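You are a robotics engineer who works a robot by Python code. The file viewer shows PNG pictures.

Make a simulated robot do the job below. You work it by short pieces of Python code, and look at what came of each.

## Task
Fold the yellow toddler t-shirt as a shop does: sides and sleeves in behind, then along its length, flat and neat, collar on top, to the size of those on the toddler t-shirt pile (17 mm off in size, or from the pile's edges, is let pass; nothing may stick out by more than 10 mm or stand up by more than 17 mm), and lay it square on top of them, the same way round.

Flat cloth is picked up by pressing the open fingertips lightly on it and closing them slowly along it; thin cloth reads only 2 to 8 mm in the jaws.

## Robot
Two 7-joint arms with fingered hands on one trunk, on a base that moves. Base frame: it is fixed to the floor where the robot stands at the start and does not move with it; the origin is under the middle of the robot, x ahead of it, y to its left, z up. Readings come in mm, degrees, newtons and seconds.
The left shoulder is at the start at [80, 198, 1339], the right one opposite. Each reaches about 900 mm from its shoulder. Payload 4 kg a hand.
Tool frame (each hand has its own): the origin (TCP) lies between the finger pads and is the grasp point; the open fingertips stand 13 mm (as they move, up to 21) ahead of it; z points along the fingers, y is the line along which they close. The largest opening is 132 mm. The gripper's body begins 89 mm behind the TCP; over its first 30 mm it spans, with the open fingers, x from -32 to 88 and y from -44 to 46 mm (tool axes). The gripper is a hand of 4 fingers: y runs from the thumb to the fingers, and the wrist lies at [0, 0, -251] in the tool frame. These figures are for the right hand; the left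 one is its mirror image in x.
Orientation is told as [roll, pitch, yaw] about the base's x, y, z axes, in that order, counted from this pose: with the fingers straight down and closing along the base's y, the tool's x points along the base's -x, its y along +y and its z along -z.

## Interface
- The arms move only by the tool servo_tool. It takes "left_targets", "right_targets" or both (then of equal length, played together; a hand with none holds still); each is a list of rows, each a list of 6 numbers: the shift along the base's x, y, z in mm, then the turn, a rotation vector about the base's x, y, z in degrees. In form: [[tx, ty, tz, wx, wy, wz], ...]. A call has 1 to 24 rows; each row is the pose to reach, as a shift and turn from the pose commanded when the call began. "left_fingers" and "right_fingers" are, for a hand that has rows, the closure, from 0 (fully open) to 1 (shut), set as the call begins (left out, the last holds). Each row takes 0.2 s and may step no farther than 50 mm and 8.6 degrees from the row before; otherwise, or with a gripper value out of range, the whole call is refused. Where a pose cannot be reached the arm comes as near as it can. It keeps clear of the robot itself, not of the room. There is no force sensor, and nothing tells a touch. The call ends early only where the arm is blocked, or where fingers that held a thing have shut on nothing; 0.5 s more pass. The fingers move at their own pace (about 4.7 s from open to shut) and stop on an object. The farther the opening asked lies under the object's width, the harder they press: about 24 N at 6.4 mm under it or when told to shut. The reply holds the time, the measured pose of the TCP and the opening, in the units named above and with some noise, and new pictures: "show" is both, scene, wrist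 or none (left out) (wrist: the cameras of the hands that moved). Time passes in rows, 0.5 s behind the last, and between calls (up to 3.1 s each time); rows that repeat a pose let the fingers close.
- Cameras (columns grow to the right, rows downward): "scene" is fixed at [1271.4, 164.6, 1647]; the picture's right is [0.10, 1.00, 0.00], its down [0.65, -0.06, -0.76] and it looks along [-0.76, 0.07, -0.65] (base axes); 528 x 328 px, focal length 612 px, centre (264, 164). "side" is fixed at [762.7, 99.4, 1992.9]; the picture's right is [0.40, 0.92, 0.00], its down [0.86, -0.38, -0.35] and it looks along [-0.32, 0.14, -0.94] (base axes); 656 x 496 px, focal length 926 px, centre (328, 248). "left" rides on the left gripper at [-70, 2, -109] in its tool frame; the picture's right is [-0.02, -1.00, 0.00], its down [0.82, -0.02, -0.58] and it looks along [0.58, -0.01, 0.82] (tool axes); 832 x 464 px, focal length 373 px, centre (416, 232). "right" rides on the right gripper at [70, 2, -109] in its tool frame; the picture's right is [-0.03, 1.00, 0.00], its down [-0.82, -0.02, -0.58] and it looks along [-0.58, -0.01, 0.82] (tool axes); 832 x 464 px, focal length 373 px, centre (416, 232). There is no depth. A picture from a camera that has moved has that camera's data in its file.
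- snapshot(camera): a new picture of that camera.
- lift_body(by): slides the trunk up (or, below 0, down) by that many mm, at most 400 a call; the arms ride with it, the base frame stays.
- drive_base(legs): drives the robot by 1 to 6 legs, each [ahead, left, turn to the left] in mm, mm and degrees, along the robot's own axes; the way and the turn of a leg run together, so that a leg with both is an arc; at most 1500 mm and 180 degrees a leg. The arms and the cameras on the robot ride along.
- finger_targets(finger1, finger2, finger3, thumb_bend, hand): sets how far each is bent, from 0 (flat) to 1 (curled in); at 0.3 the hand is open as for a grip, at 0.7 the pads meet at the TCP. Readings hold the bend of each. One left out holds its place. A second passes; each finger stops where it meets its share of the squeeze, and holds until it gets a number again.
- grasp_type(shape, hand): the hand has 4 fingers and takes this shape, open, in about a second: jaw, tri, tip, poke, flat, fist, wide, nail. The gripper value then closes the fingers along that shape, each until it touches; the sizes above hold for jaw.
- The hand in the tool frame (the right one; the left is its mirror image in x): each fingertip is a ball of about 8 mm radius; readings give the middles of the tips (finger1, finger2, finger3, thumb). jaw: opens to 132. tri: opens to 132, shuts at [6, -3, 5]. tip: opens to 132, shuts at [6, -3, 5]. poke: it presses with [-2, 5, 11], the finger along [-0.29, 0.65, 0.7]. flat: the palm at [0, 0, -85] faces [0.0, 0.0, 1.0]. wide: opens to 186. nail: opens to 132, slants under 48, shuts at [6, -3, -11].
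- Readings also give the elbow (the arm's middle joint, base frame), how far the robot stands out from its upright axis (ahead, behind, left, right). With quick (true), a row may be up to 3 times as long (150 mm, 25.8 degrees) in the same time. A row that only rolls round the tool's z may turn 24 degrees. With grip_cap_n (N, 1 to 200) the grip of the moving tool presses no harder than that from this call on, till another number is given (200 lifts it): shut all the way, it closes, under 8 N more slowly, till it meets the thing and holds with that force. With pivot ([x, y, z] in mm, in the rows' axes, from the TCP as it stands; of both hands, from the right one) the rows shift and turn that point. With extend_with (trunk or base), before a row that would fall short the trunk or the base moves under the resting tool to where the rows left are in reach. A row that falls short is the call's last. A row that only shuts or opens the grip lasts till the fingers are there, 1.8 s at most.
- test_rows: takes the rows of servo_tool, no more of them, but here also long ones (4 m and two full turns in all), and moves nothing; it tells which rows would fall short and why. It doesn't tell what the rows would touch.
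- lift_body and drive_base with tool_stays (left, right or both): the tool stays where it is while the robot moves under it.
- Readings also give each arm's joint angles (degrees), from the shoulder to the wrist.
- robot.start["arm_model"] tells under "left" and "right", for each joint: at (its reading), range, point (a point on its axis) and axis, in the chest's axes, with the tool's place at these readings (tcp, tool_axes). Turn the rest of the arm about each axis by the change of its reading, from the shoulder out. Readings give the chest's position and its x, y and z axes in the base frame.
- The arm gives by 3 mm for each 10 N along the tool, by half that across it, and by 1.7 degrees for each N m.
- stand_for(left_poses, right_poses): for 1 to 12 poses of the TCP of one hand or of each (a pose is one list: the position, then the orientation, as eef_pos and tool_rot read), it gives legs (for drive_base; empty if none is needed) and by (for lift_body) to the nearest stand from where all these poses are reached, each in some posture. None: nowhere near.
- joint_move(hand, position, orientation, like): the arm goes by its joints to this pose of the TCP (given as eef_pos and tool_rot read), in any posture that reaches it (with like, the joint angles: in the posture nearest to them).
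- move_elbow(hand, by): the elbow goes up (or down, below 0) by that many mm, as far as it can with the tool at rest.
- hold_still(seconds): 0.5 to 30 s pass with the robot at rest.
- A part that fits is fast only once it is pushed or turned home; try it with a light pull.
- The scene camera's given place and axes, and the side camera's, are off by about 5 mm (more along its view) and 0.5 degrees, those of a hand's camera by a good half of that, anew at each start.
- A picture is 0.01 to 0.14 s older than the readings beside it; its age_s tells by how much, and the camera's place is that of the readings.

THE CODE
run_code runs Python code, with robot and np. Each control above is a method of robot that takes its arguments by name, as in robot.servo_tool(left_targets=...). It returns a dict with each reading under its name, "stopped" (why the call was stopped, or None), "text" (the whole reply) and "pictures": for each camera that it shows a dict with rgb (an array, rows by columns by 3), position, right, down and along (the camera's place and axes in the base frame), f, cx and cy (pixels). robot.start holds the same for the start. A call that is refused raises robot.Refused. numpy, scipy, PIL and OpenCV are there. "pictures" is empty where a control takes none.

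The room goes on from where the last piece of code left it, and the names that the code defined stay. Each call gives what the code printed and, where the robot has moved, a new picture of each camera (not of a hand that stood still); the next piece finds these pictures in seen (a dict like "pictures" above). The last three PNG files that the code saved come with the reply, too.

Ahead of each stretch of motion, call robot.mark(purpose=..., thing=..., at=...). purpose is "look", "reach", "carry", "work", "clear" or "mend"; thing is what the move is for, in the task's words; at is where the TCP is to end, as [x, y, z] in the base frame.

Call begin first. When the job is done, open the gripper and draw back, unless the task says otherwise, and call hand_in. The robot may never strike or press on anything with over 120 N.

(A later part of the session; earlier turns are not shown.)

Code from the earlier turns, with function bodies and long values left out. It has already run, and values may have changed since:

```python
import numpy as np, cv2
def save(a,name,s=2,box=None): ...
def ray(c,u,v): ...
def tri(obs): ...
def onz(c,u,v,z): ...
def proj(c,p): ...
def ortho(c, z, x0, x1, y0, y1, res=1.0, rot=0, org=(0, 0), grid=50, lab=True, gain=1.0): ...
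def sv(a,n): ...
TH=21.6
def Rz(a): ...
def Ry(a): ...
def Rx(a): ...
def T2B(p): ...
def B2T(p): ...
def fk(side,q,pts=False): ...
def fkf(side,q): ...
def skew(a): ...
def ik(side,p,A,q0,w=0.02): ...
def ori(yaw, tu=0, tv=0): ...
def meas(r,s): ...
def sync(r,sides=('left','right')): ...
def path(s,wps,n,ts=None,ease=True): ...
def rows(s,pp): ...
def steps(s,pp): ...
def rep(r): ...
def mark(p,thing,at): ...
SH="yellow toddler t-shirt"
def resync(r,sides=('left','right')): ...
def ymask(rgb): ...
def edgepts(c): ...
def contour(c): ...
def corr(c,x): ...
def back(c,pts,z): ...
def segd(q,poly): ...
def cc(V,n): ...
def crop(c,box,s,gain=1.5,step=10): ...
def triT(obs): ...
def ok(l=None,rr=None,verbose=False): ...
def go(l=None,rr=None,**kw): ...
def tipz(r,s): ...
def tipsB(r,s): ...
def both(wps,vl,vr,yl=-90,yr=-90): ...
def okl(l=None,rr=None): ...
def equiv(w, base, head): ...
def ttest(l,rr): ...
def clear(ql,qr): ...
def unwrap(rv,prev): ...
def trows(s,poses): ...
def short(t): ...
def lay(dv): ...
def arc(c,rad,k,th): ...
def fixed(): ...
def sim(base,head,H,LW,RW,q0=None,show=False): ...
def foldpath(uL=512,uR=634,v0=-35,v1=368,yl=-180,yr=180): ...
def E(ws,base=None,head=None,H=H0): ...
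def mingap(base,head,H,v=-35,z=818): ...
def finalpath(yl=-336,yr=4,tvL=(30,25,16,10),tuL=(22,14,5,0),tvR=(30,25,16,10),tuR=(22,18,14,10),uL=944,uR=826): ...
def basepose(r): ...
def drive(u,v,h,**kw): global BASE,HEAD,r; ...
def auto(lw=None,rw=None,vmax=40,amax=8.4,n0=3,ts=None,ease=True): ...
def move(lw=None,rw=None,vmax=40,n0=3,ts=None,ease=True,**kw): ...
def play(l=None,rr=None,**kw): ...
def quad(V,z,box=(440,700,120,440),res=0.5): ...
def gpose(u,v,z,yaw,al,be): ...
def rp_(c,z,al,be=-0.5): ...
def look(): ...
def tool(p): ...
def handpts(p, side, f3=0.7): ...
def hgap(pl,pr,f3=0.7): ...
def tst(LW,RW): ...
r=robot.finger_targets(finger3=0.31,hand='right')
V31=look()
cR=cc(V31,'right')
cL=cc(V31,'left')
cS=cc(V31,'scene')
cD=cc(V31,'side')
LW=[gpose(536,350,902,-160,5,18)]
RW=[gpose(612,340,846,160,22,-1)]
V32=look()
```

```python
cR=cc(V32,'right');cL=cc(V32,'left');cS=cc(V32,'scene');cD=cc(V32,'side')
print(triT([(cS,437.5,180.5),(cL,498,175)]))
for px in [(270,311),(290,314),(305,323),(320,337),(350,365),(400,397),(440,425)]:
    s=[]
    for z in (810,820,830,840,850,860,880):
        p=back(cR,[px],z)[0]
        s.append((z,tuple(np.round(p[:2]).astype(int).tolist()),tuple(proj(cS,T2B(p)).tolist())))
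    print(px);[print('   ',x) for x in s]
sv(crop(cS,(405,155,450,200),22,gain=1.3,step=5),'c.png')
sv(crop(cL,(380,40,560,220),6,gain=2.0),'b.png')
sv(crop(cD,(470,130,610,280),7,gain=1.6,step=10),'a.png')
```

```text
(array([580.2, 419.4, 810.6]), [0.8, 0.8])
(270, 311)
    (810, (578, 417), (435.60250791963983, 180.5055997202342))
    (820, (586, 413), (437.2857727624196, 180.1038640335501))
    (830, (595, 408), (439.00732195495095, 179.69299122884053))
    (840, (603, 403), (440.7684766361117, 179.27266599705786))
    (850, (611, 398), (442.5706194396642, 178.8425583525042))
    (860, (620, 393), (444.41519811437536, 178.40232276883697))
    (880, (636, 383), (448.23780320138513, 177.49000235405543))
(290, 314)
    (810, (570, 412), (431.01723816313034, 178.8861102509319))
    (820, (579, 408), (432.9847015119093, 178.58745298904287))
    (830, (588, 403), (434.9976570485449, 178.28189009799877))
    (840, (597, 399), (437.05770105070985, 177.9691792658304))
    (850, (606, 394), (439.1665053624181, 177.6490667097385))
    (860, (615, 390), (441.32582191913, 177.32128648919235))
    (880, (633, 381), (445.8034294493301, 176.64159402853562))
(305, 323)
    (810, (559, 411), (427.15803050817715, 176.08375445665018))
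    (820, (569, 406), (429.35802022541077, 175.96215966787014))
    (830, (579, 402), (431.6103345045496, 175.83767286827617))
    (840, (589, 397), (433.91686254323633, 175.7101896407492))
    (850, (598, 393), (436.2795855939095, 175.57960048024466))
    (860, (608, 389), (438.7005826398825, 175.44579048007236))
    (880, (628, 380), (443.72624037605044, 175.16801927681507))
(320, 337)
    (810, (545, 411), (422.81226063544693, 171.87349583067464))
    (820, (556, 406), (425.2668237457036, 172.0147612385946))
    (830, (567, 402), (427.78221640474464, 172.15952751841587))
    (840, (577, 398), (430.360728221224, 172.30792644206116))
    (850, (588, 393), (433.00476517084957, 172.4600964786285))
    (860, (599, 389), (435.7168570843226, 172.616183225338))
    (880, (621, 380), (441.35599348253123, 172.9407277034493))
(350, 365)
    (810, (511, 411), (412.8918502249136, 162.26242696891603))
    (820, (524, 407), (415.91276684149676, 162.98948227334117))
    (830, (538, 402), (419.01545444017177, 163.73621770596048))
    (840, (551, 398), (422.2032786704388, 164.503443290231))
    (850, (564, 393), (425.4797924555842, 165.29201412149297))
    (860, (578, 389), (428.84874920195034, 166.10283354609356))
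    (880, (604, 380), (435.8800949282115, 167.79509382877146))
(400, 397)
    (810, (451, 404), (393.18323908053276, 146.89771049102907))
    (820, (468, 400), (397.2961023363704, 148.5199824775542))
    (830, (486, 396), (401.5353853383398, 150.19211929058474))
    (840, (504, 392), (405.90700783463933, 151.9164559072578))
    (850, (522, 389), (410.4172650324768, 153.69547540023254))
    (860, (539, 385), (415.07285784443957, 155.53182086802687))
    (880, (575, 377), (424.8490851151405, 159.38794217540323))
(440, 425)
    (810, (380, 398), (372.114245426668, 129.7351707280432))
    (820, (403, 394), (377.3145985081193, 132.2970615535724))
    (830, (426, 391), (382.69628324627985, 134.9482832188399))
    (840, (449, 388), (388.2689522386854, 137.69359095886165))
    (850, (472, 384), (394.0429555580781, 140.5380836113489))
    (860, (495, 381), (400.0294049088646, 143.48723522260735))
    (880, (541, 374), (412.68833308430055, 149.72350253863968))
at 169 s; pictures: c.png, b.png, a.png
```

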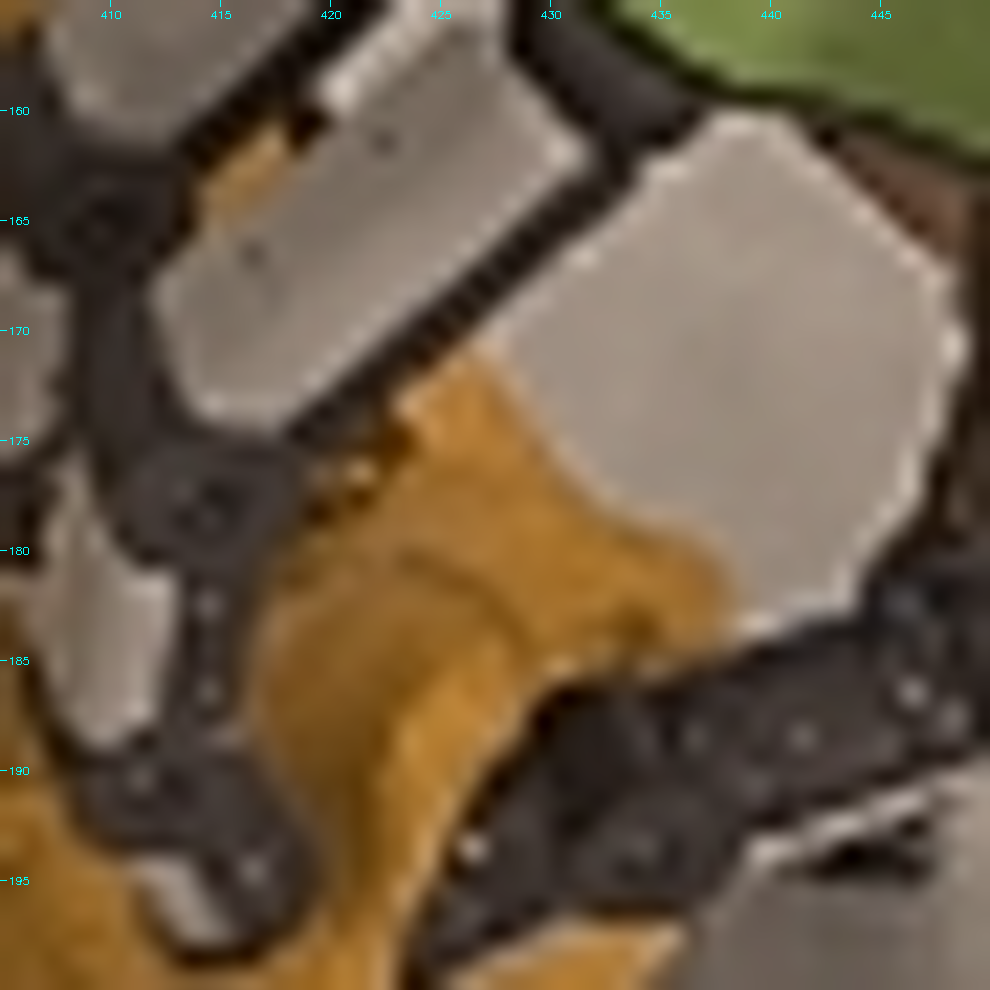

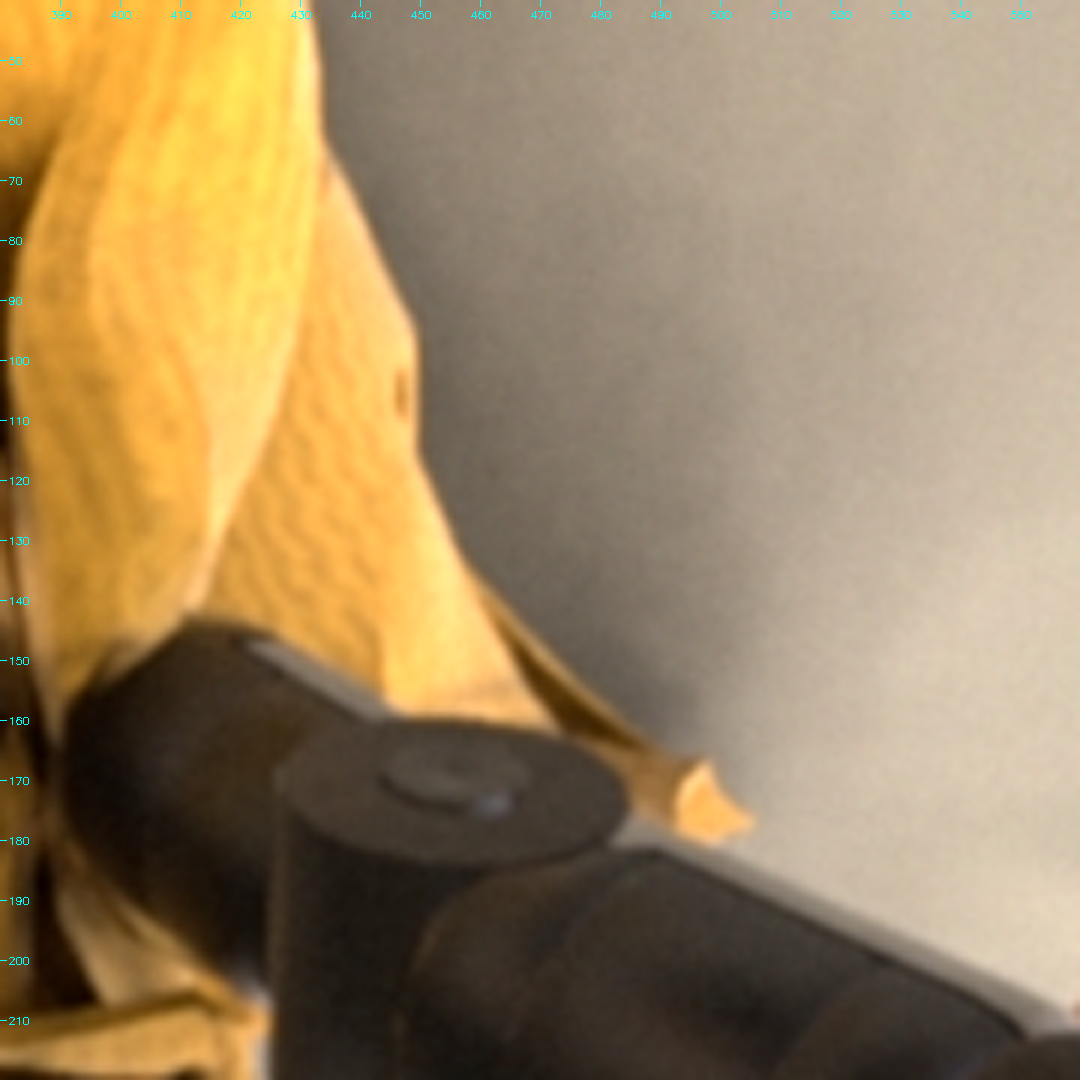

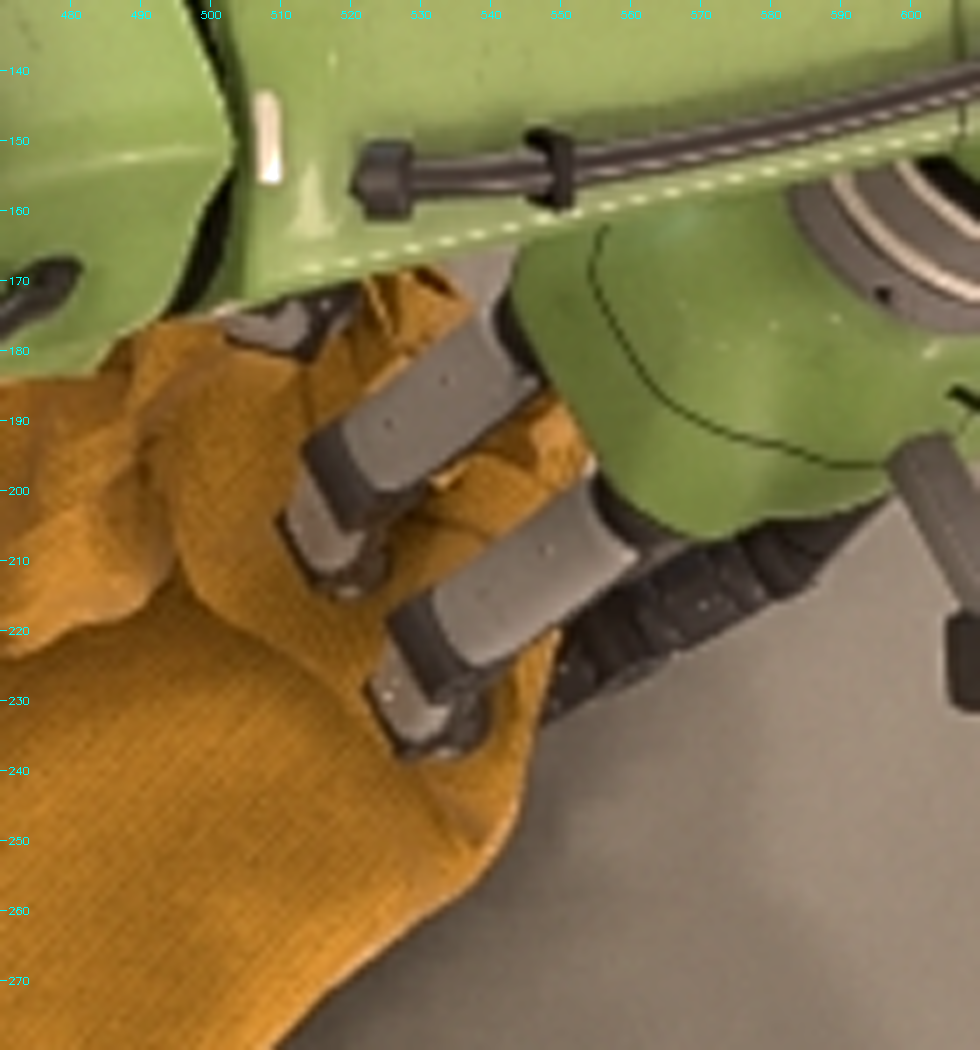

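```python
mark('mend',SH,[629,342,832])
LW=[gpose(521,352,846,-160,5,10)]
RW=[gpose(629,342,833,162,7,-1)]
print(hgap(LW[0],RW[0],0.3))
move(LW,RW,n0=7)
print('tips R',[np.round(B2T(p),1) for p in tipsB(r,'right')])
V33=look()
sv(crop(cc(V33,'scene'),(300,110,490,260),6,gain=1.3,step=10),'c.png')
sv(crop(cc(V33,'right'),(200,60,560,464),3,gain=2.2,step=20),'a.png')
sv(crop(cc(V33,'left'),(300,130,560,420),4,gain=2.0),'b.png')
```

```text
(np.float64(27.2), array([550., 307., 885.]), array([599., 306., 884.]))
rows 7
t 171.1 stopped None chest z 1323.8
left [521.  351.4 846.2] err [ 0.  -0.6  0.2] aerr [ 0.1 -0.2 -0.1] open 0.0 q [ -22.  -32.   56.   82.   43. -117.  -44.]
   tips y [17.4 11.5 -4.8 -1.4] z [4.7 6.7 6.1 4.5] lowest [831.8 835.8 835.1 830.4] bend [0.65, 0.68, 0.71, 0.7]
right [629.4 341.2 833.4] err [ 0.4 -0.8  0.4] aerr [-0.1 -0.2 -0.1] open 1.5 q [-24.   2.  63.  26. 138. 120. -54.]
   tips y [ 10.2   9.  -72.2  -7.5] z [4.  4.6 5.4 3.3] lowest [822.4 822.2 811.5 821. ] bend [0.7, 0.69, 0.31, 0.68]
tips R [array([643. , 325.5, 830.4]), array([608.9, 337.9, 830.2]), array([634.3, 414.3, 819.5]), array([648.7, 342.2, 829. ])]
at 172 s; pictures: scene, right, left, side, c.png, a.png, b.png
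```

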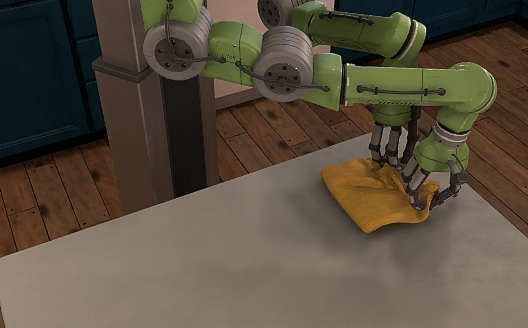

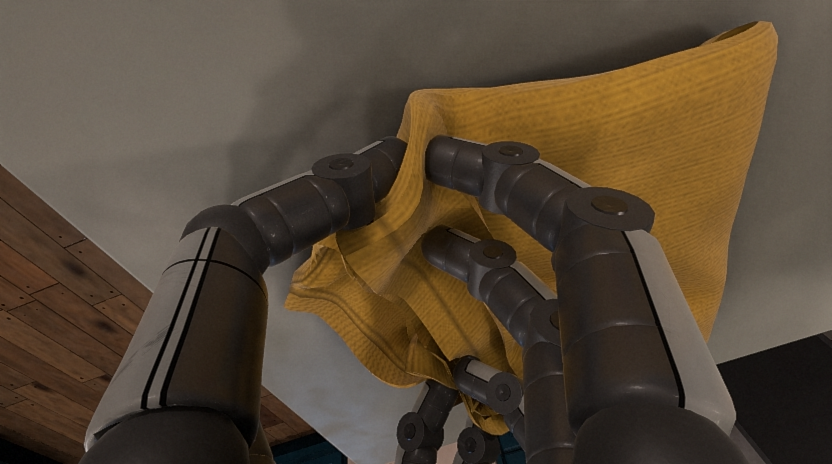

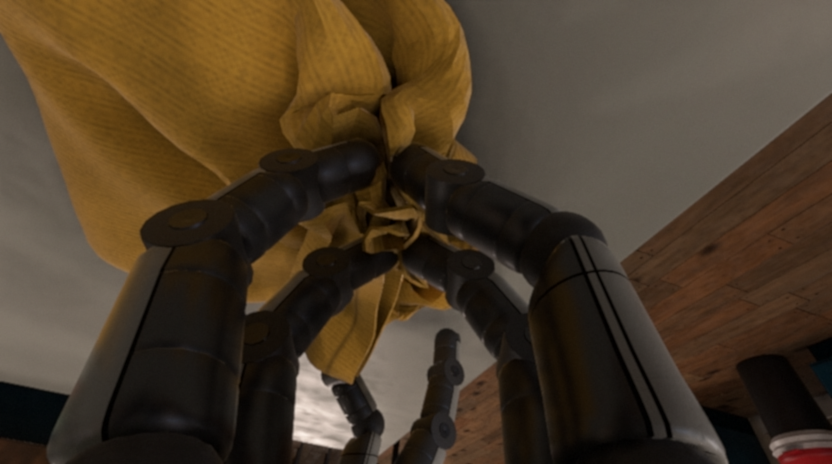

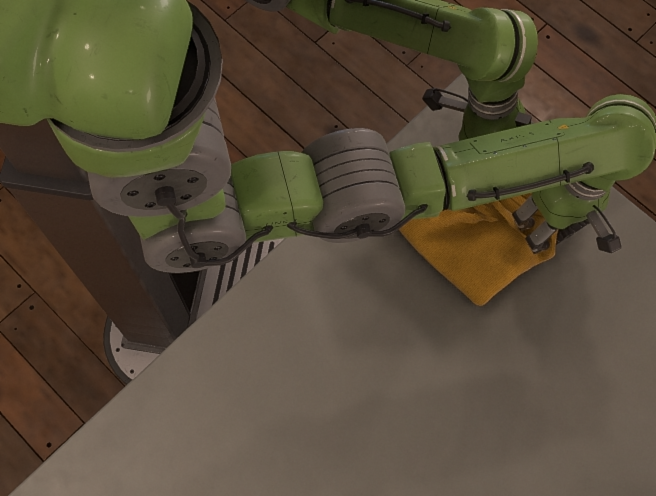

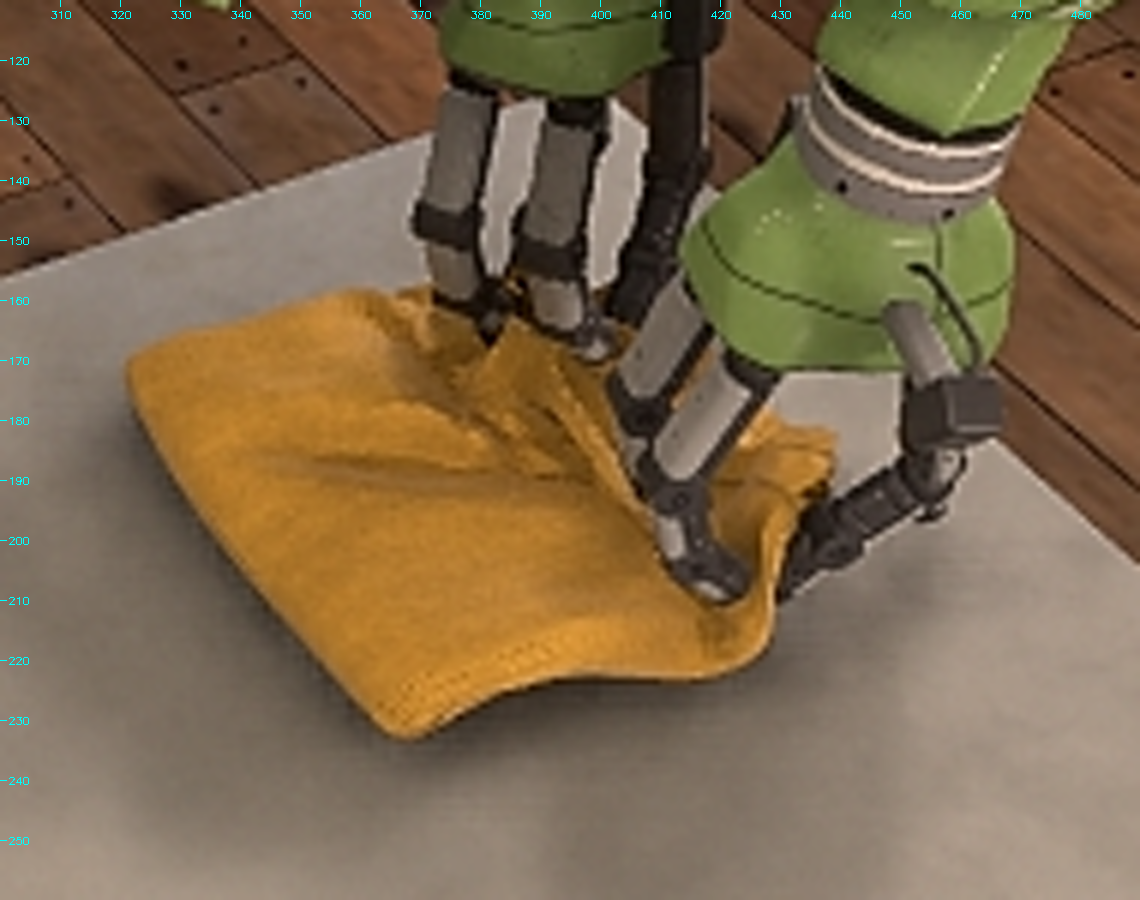

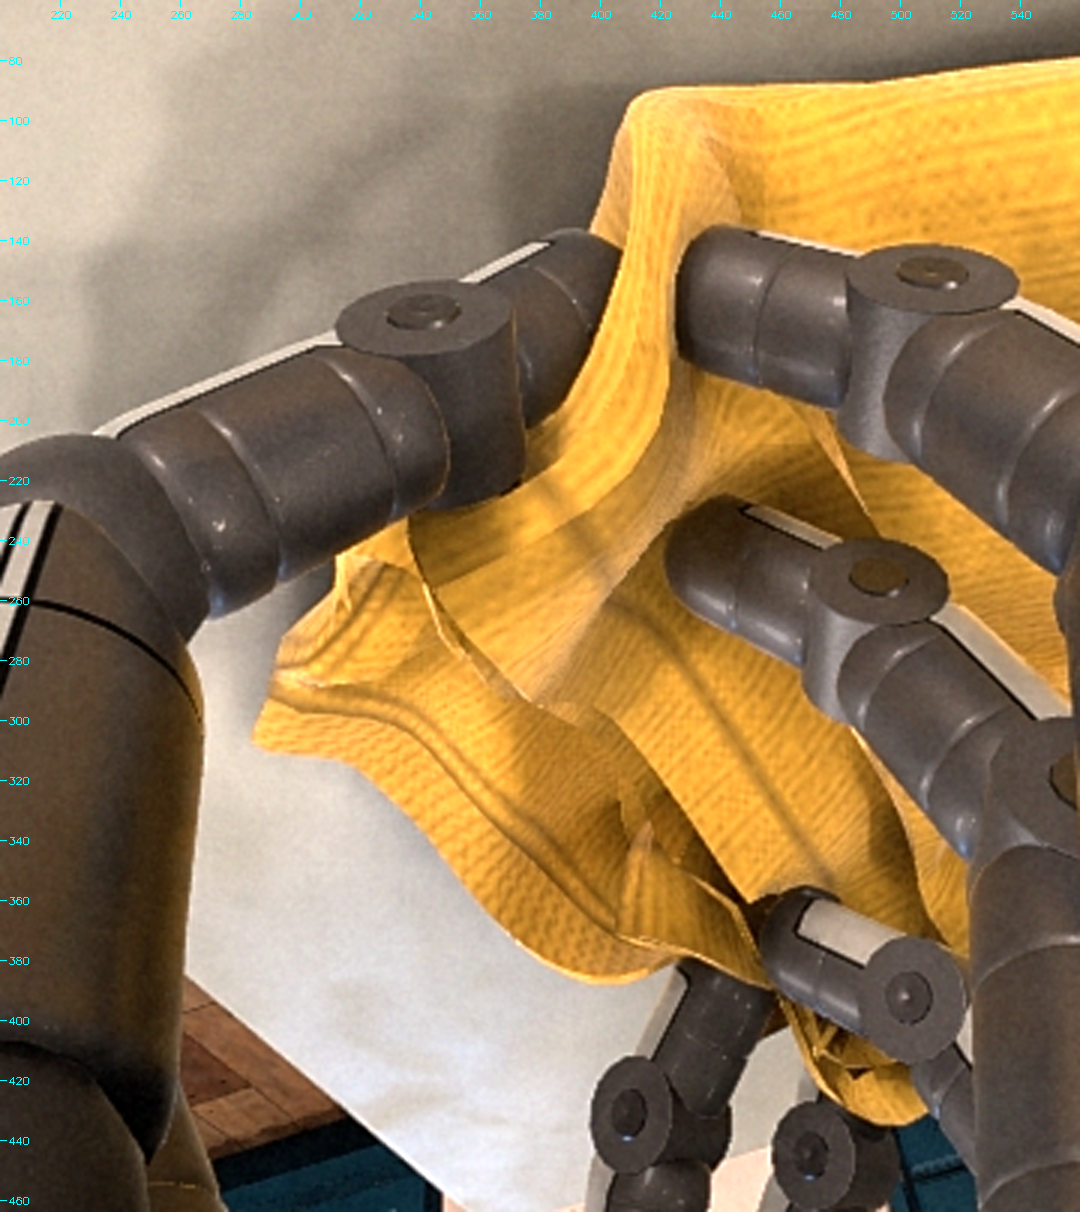

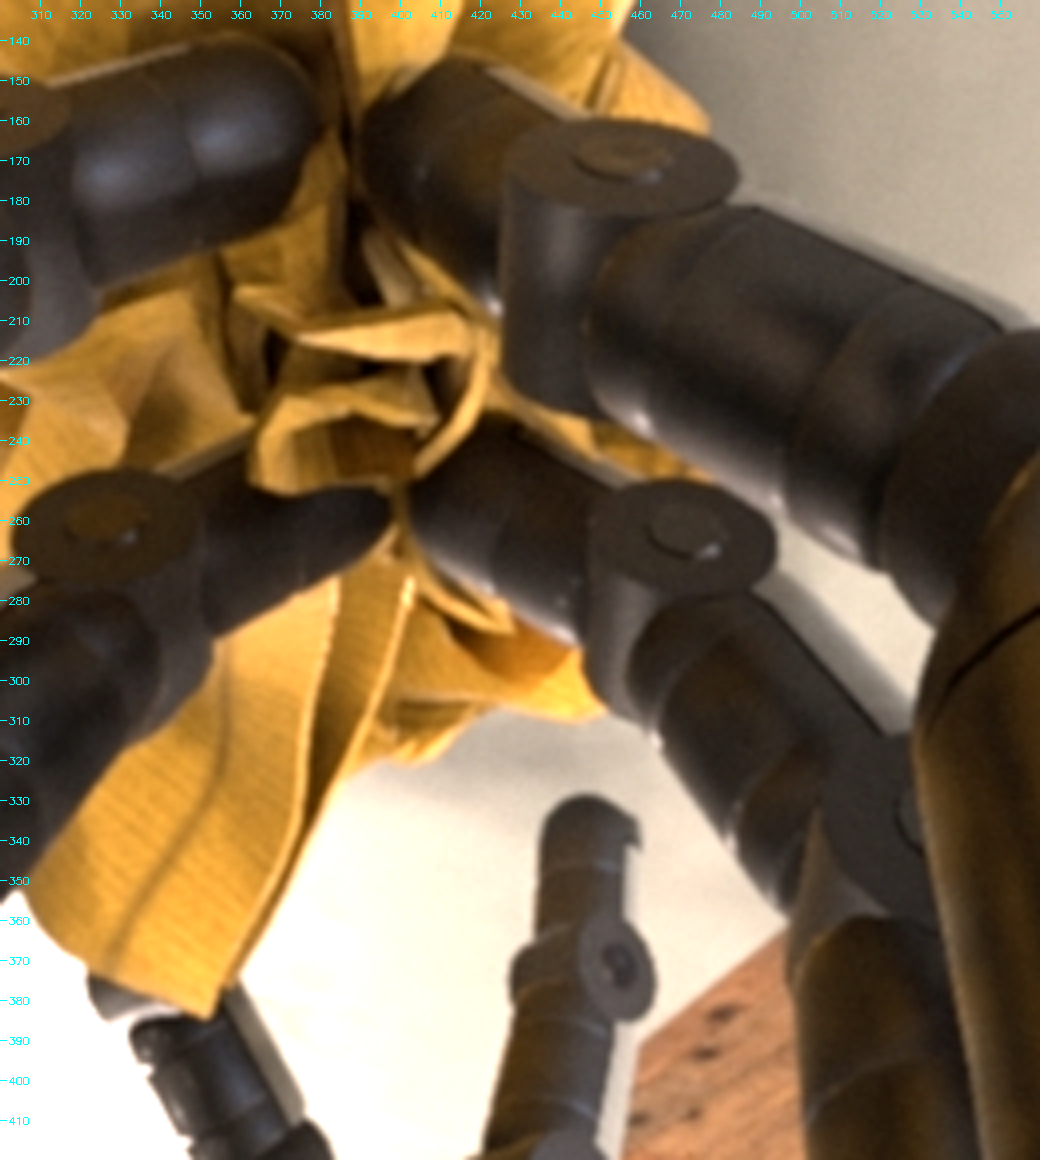

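```python
cR=cc(V33,'right');cL=cc(V33,'left');cS=cc(V33,'scene');cD=cc(V33,'side')
print('ribtip',triT([(cR,285,308),(cS,439,182)]),triT([(cR,285,308),(cL,446,305)]))
print('junction',triT([(cR,290,290),(cS,438,187)]))
print('seam',triT([(cR,313,258),(cL,398,317)]),triT([(cR,312,247),(cL,398,317)]))
for z in (803,810,818):
    print(z,[np.round(p,0) for p in back(cR,[(285,308),(290,290),(294,272),(312,256),(312,245),(312,312),(770,25),(712,338)],z)])
print('fold',np.round(back(cS,[(321,171),(367,233),(395,223),(420,222)],810)))
sv(ortho(cR,808,440,700,140,440,res=0.3,rot=TH,grid=20,gain=2.0),'a.png')
sv(ortho(cS,810,440,700,140,440,res=0.3,rot=TH,grid=20,gain=1.2),'b.png')
sv(ortho(cL,808,440,700,140,440,res=0.3,rot=TH,grid=20,gain=2.0),'c.png')
```

```text
ribtip (array([578.6, 428. , 800.3]), [1.4, 1.4]) (array([599.9, 407.3, 820.8]), [4.5, 4.5])
junction (array([584.6, 422.1, 794.5]), [0.8, 0.8])
seam (array([620.1, 384.1, 823.1]), [2.7, 2.7]) (array([623.3, 384. , 820.7]), [1.7, 1.7])
803 [array([583., 425., 803.]), array([592., 416., 803.]), array([602., 409., 803.]), array([607., 397., 803.]), array([612., 394., 803.]), array([574., 415., 803.]), array([632., 198., 803.]), array([426., 191., 803.])]
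810 [array([589., 420., 810.]), array([598., 412., 810.]), array([607., 405., 810.]), array([612., 393., 810.]), array([617., 390., 810.]), array([580., 410., 810.]), array([636., 205., 810.]), array([440., 198., 810.])]
818 [array([596., 415., 818.]), array([604., 407., 818.]), array([613., 400., 818.]), array([617., 389., 818.]), array([622., 387., 818.]), array([588., 406., 818.]), array([640., 212., 818.]), array([456., 206., 818.])]
fold [[448. 223. 810.]
 [635. 211. 810.]
 [638. 273. 810.]
 [657. 316. 810.]]
at 172 s; pictures: a.png, b.png, c.png
```

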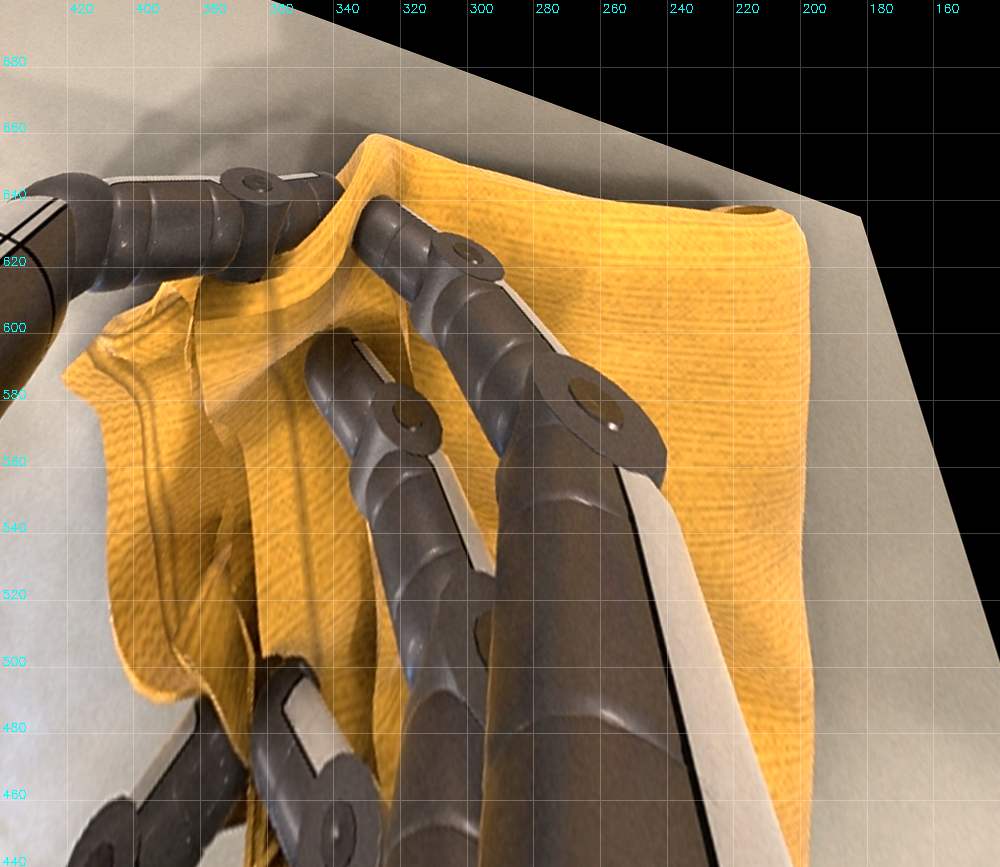

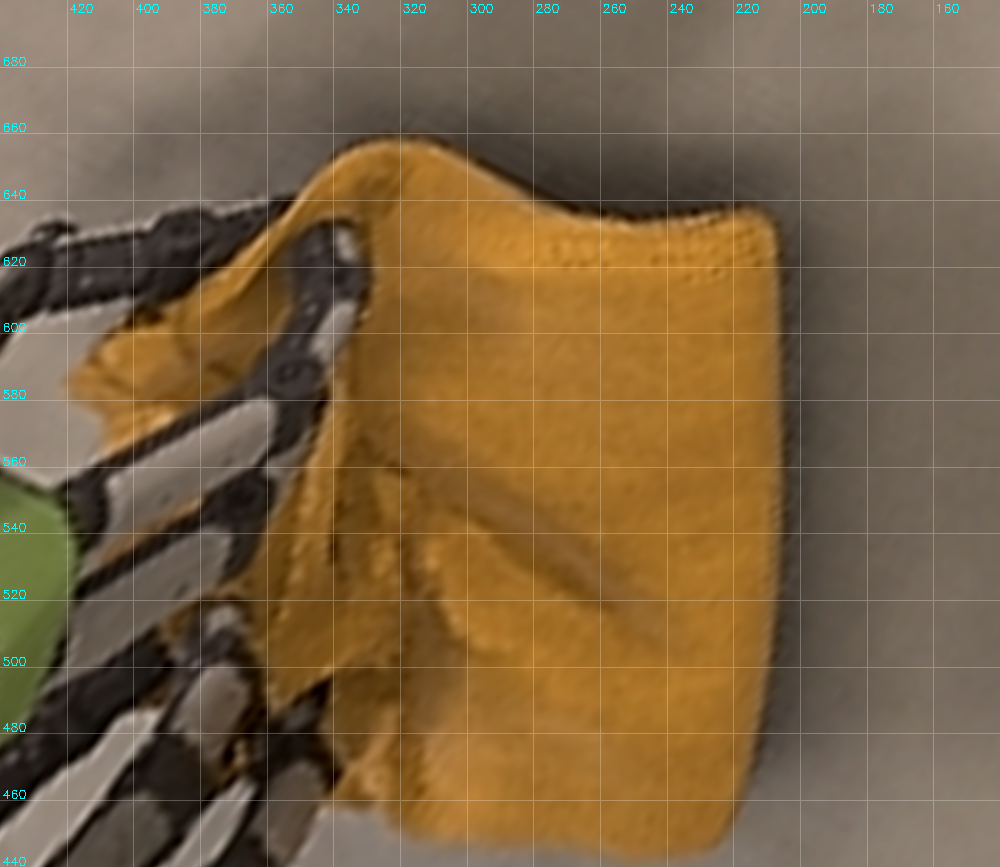

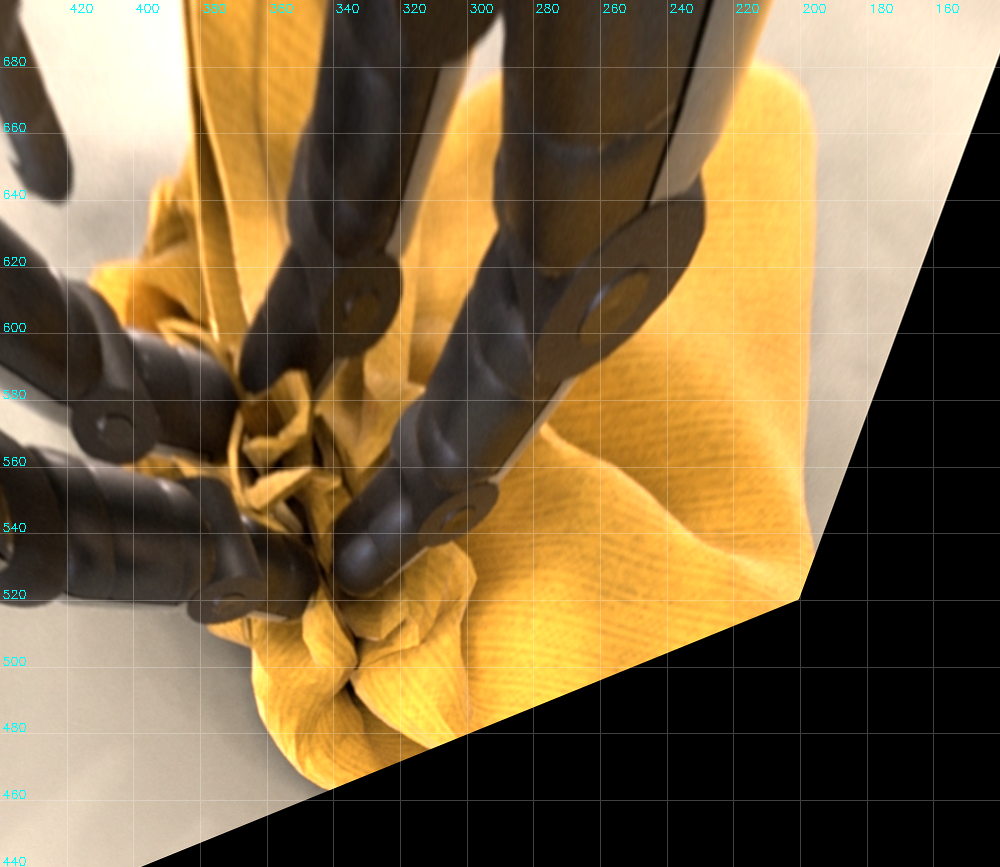

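```python
mark('mend',SH,[608,358,829])
LW=[gpose(494,371,846,-160,5,8)]
RW=[gpose(608,358,830,162,6,-1)]
print(hgap(LW[0],RW[0],0.3))
move(LW,RW,n0=5)
print('tips R',[np.round(B2T(p),1) for p in tipsB(r,'right')])
V34=look()
cR=cc(V34,'right');cL=cc(V34,'left');cS=cc(V34,'scene');cD=cc(V34,'side')
sv(crop(cc(V34,'scene'),(300,110,490,260),6,gain=1.3,step=10),'c.png')
sv(crop(cc(V34,'right'),(200,60,560,464),3,gain=2.2,step=20),'a.png')
sv(crop(cc(V34,'left'),(300,130,560,420),4,gain=2.0),'b.png')
```

```text
(np.float64(32.2), array([524., 327., 885.]), array([578., 321., 880.]))
rows 5
t 173.2 stopped None chest z 1323.8
left [494.1 370.1 846.2] err [ 0.1 -0.9  0.2] aerr [ 0.1 -0.2 -0.1] open 0.0 q [ -17.  -35.   58.   84.   46. -121.  -47.]
   tips y [17.4 11.5 -4.8 -1.4] z [4.7 6.7 6.1 4.5] lowest [832.4 835.1 834.4 831. ] bend [0.65, 0.68, 0.71, 0.7]
right [607.9 357.4 830. ] err [-0.1 -0.6  0. ] aerr [ 0.  0. -0.] open 1.5 q [-26.   2.  61.  27. 140. 119. -50.]
   tips y [ 10.2   9.  -72.2  -7.5] z [4.  4.6 5.4 3.3] lowest [818.8 818.7 809.4 817.6] bend [0.7, 0.69, 0.31, 0.68]
tips R [array([621.5, 341.8, 826.8]), array([587.4, 354.2, 826.7]), array([612.7, 430.8, 817.4]), array([627.2, 358.6, 825.6])]
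at 173 s; pictures: scene, right, left, side, c.png, a.png, b.png
```

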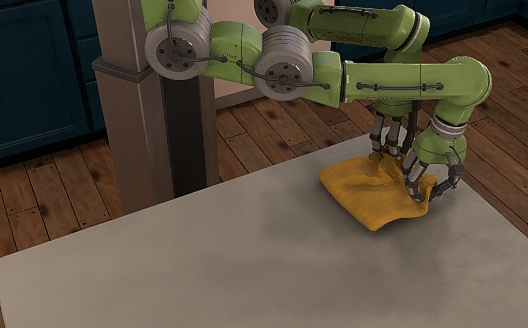

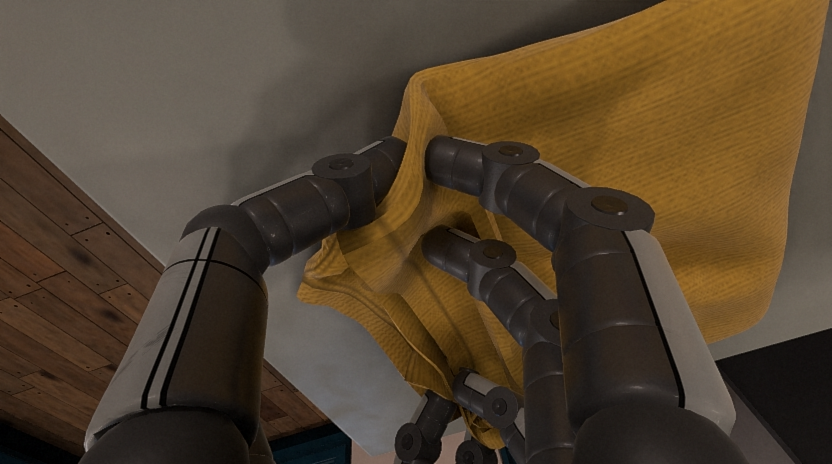

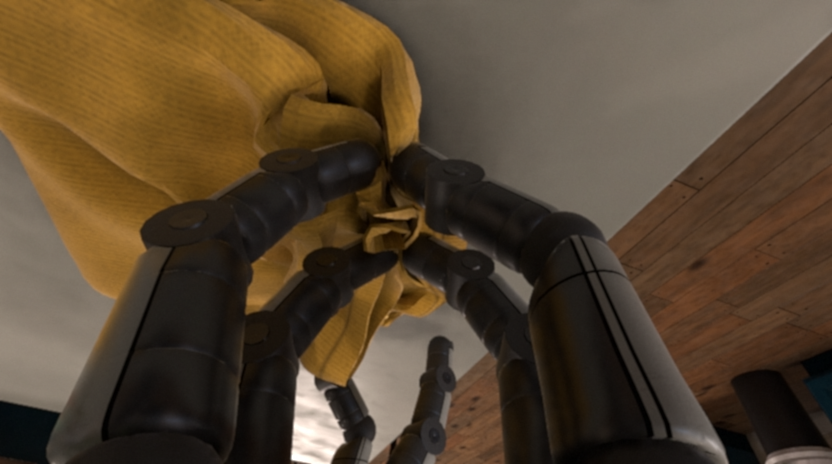

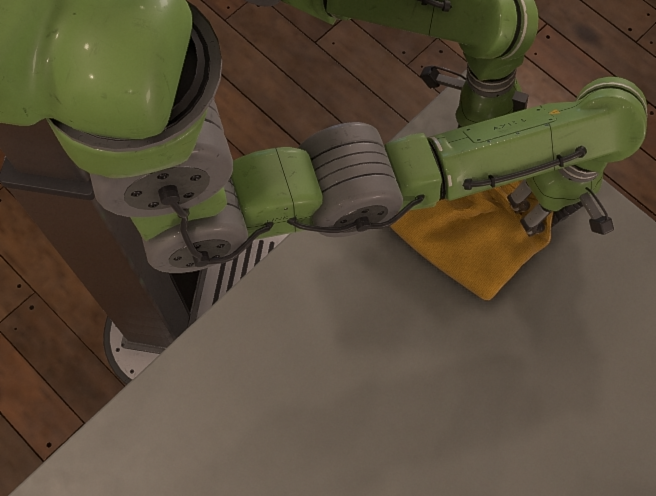

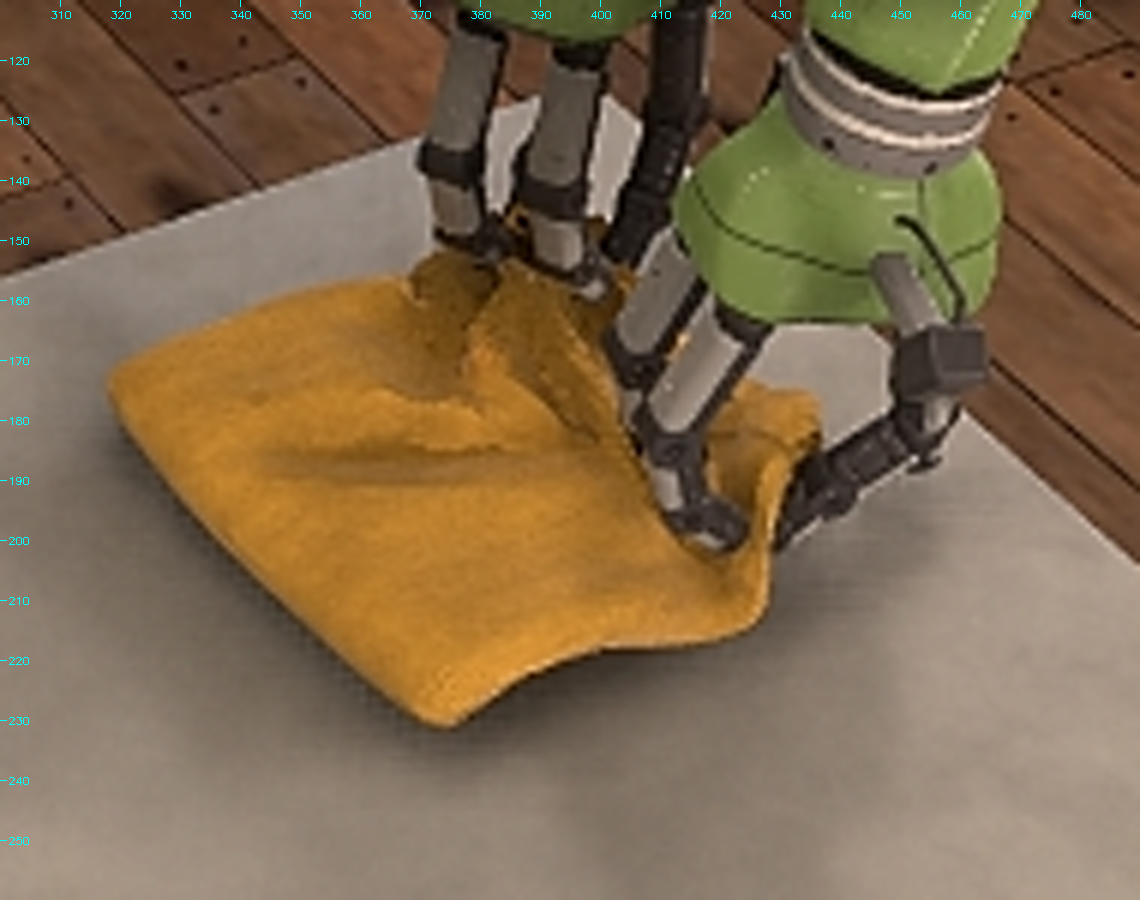

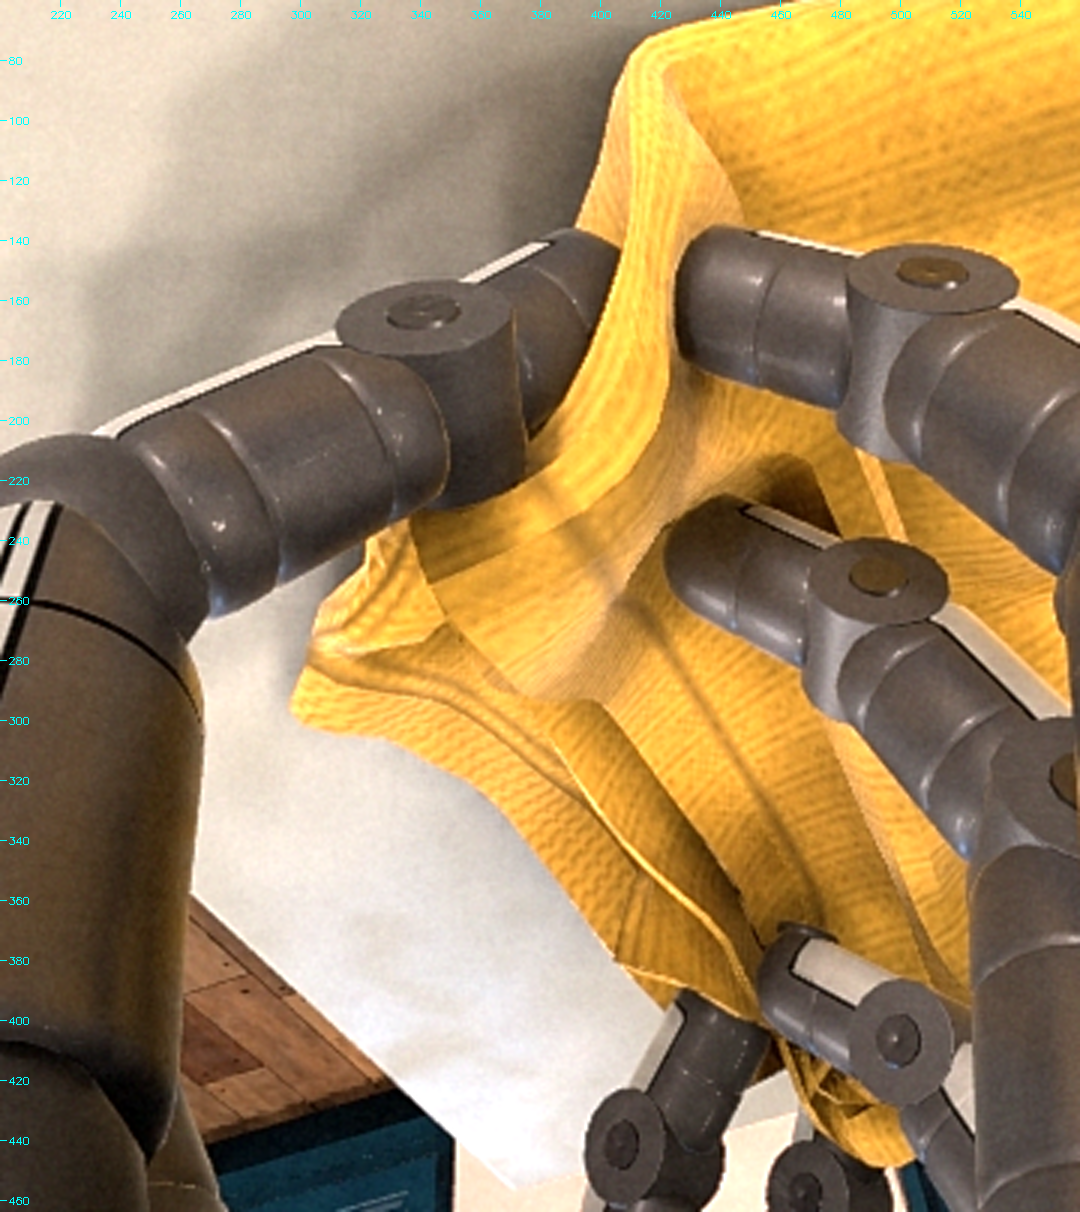

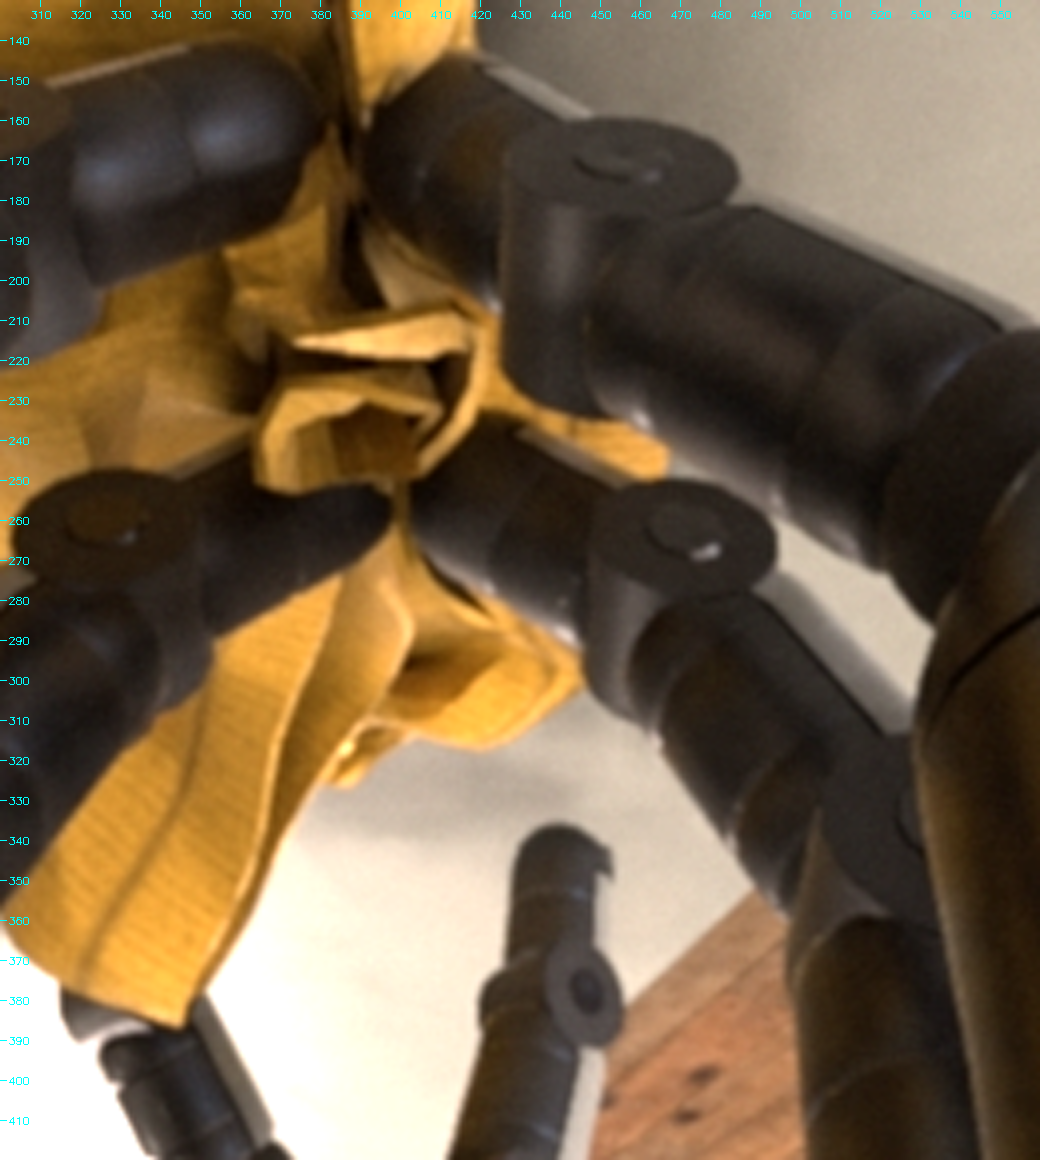

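```python
f3=tipsB(r,'right')[2];print(proj(cL,f3),proj(cS,f3),proj(cR,f3))
print('ribtip',triT([(cR,297,299),(cS,435.5,176)]),triT([(cR,297,299),(cL,417-5,316-2)]))
print('seam',triT([(cR,321,248),(cL,386-5,326-2)]))
for z in (803,810,818):
    print(z,[np.round(p,0) for p in back(cR,[(297,299),(302,281),(306,263),(320,250),(322,240),(325,305),(360,322)],z)])
print('fold',np.round(back(cS,[(318,174),(373,231)],815)))
sv(ortho(cR,808,440,700,140,460,res=0.3,rot=TH,grid=20,gain=2.0),'a.png')
sv(ortho(cS,810,440,700,140,460,res=0.3,rot=TH,grid=20,gain=1.2),'b.png')
sv(crop(cL,(350,270,470,370),10,gain=1.6,step=10),'c.png')
```

```text
[433.  345.1] [452.8 186.3] [231.3 248.9]
ribtip (array([555.7, 439.3, 793.5]), [1.5, 1.5]) (array([584.4, 411.6, 822.6]), [6.6, 6.6])
seam (array([602.1, 395.1, 821.1]), [2.8, 2.8])
803 [array([566., 432., 803.]), array([575., 424., 803.]), array([584., 417., 803.]), array([589., 407., 803.]), array([593., 404., 803.]), array([556., 422., 803.]), array([536., 412., 803.])]
810 [array([572., 428., 810.]), array([581., 420., 810.]), array([589., 413., 810.]), array([593., 404., 810.]), array([598., 401., 810.]), array([562., 418., 810.]), array([544., 408., 810.])]
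818 [array([578., 422., 818.]), array([587., 415., 818.]), array([595., 409., 818.]), array([599., 400., 818.]), array([603., 397., 818.]), array([570., 413., 818.]), array([552., 404., 818.])]
fold [[458. 210. 815.]
 [640. 220. 815.]]
at 173 s; pictures: a.png, b.png, c.png
```

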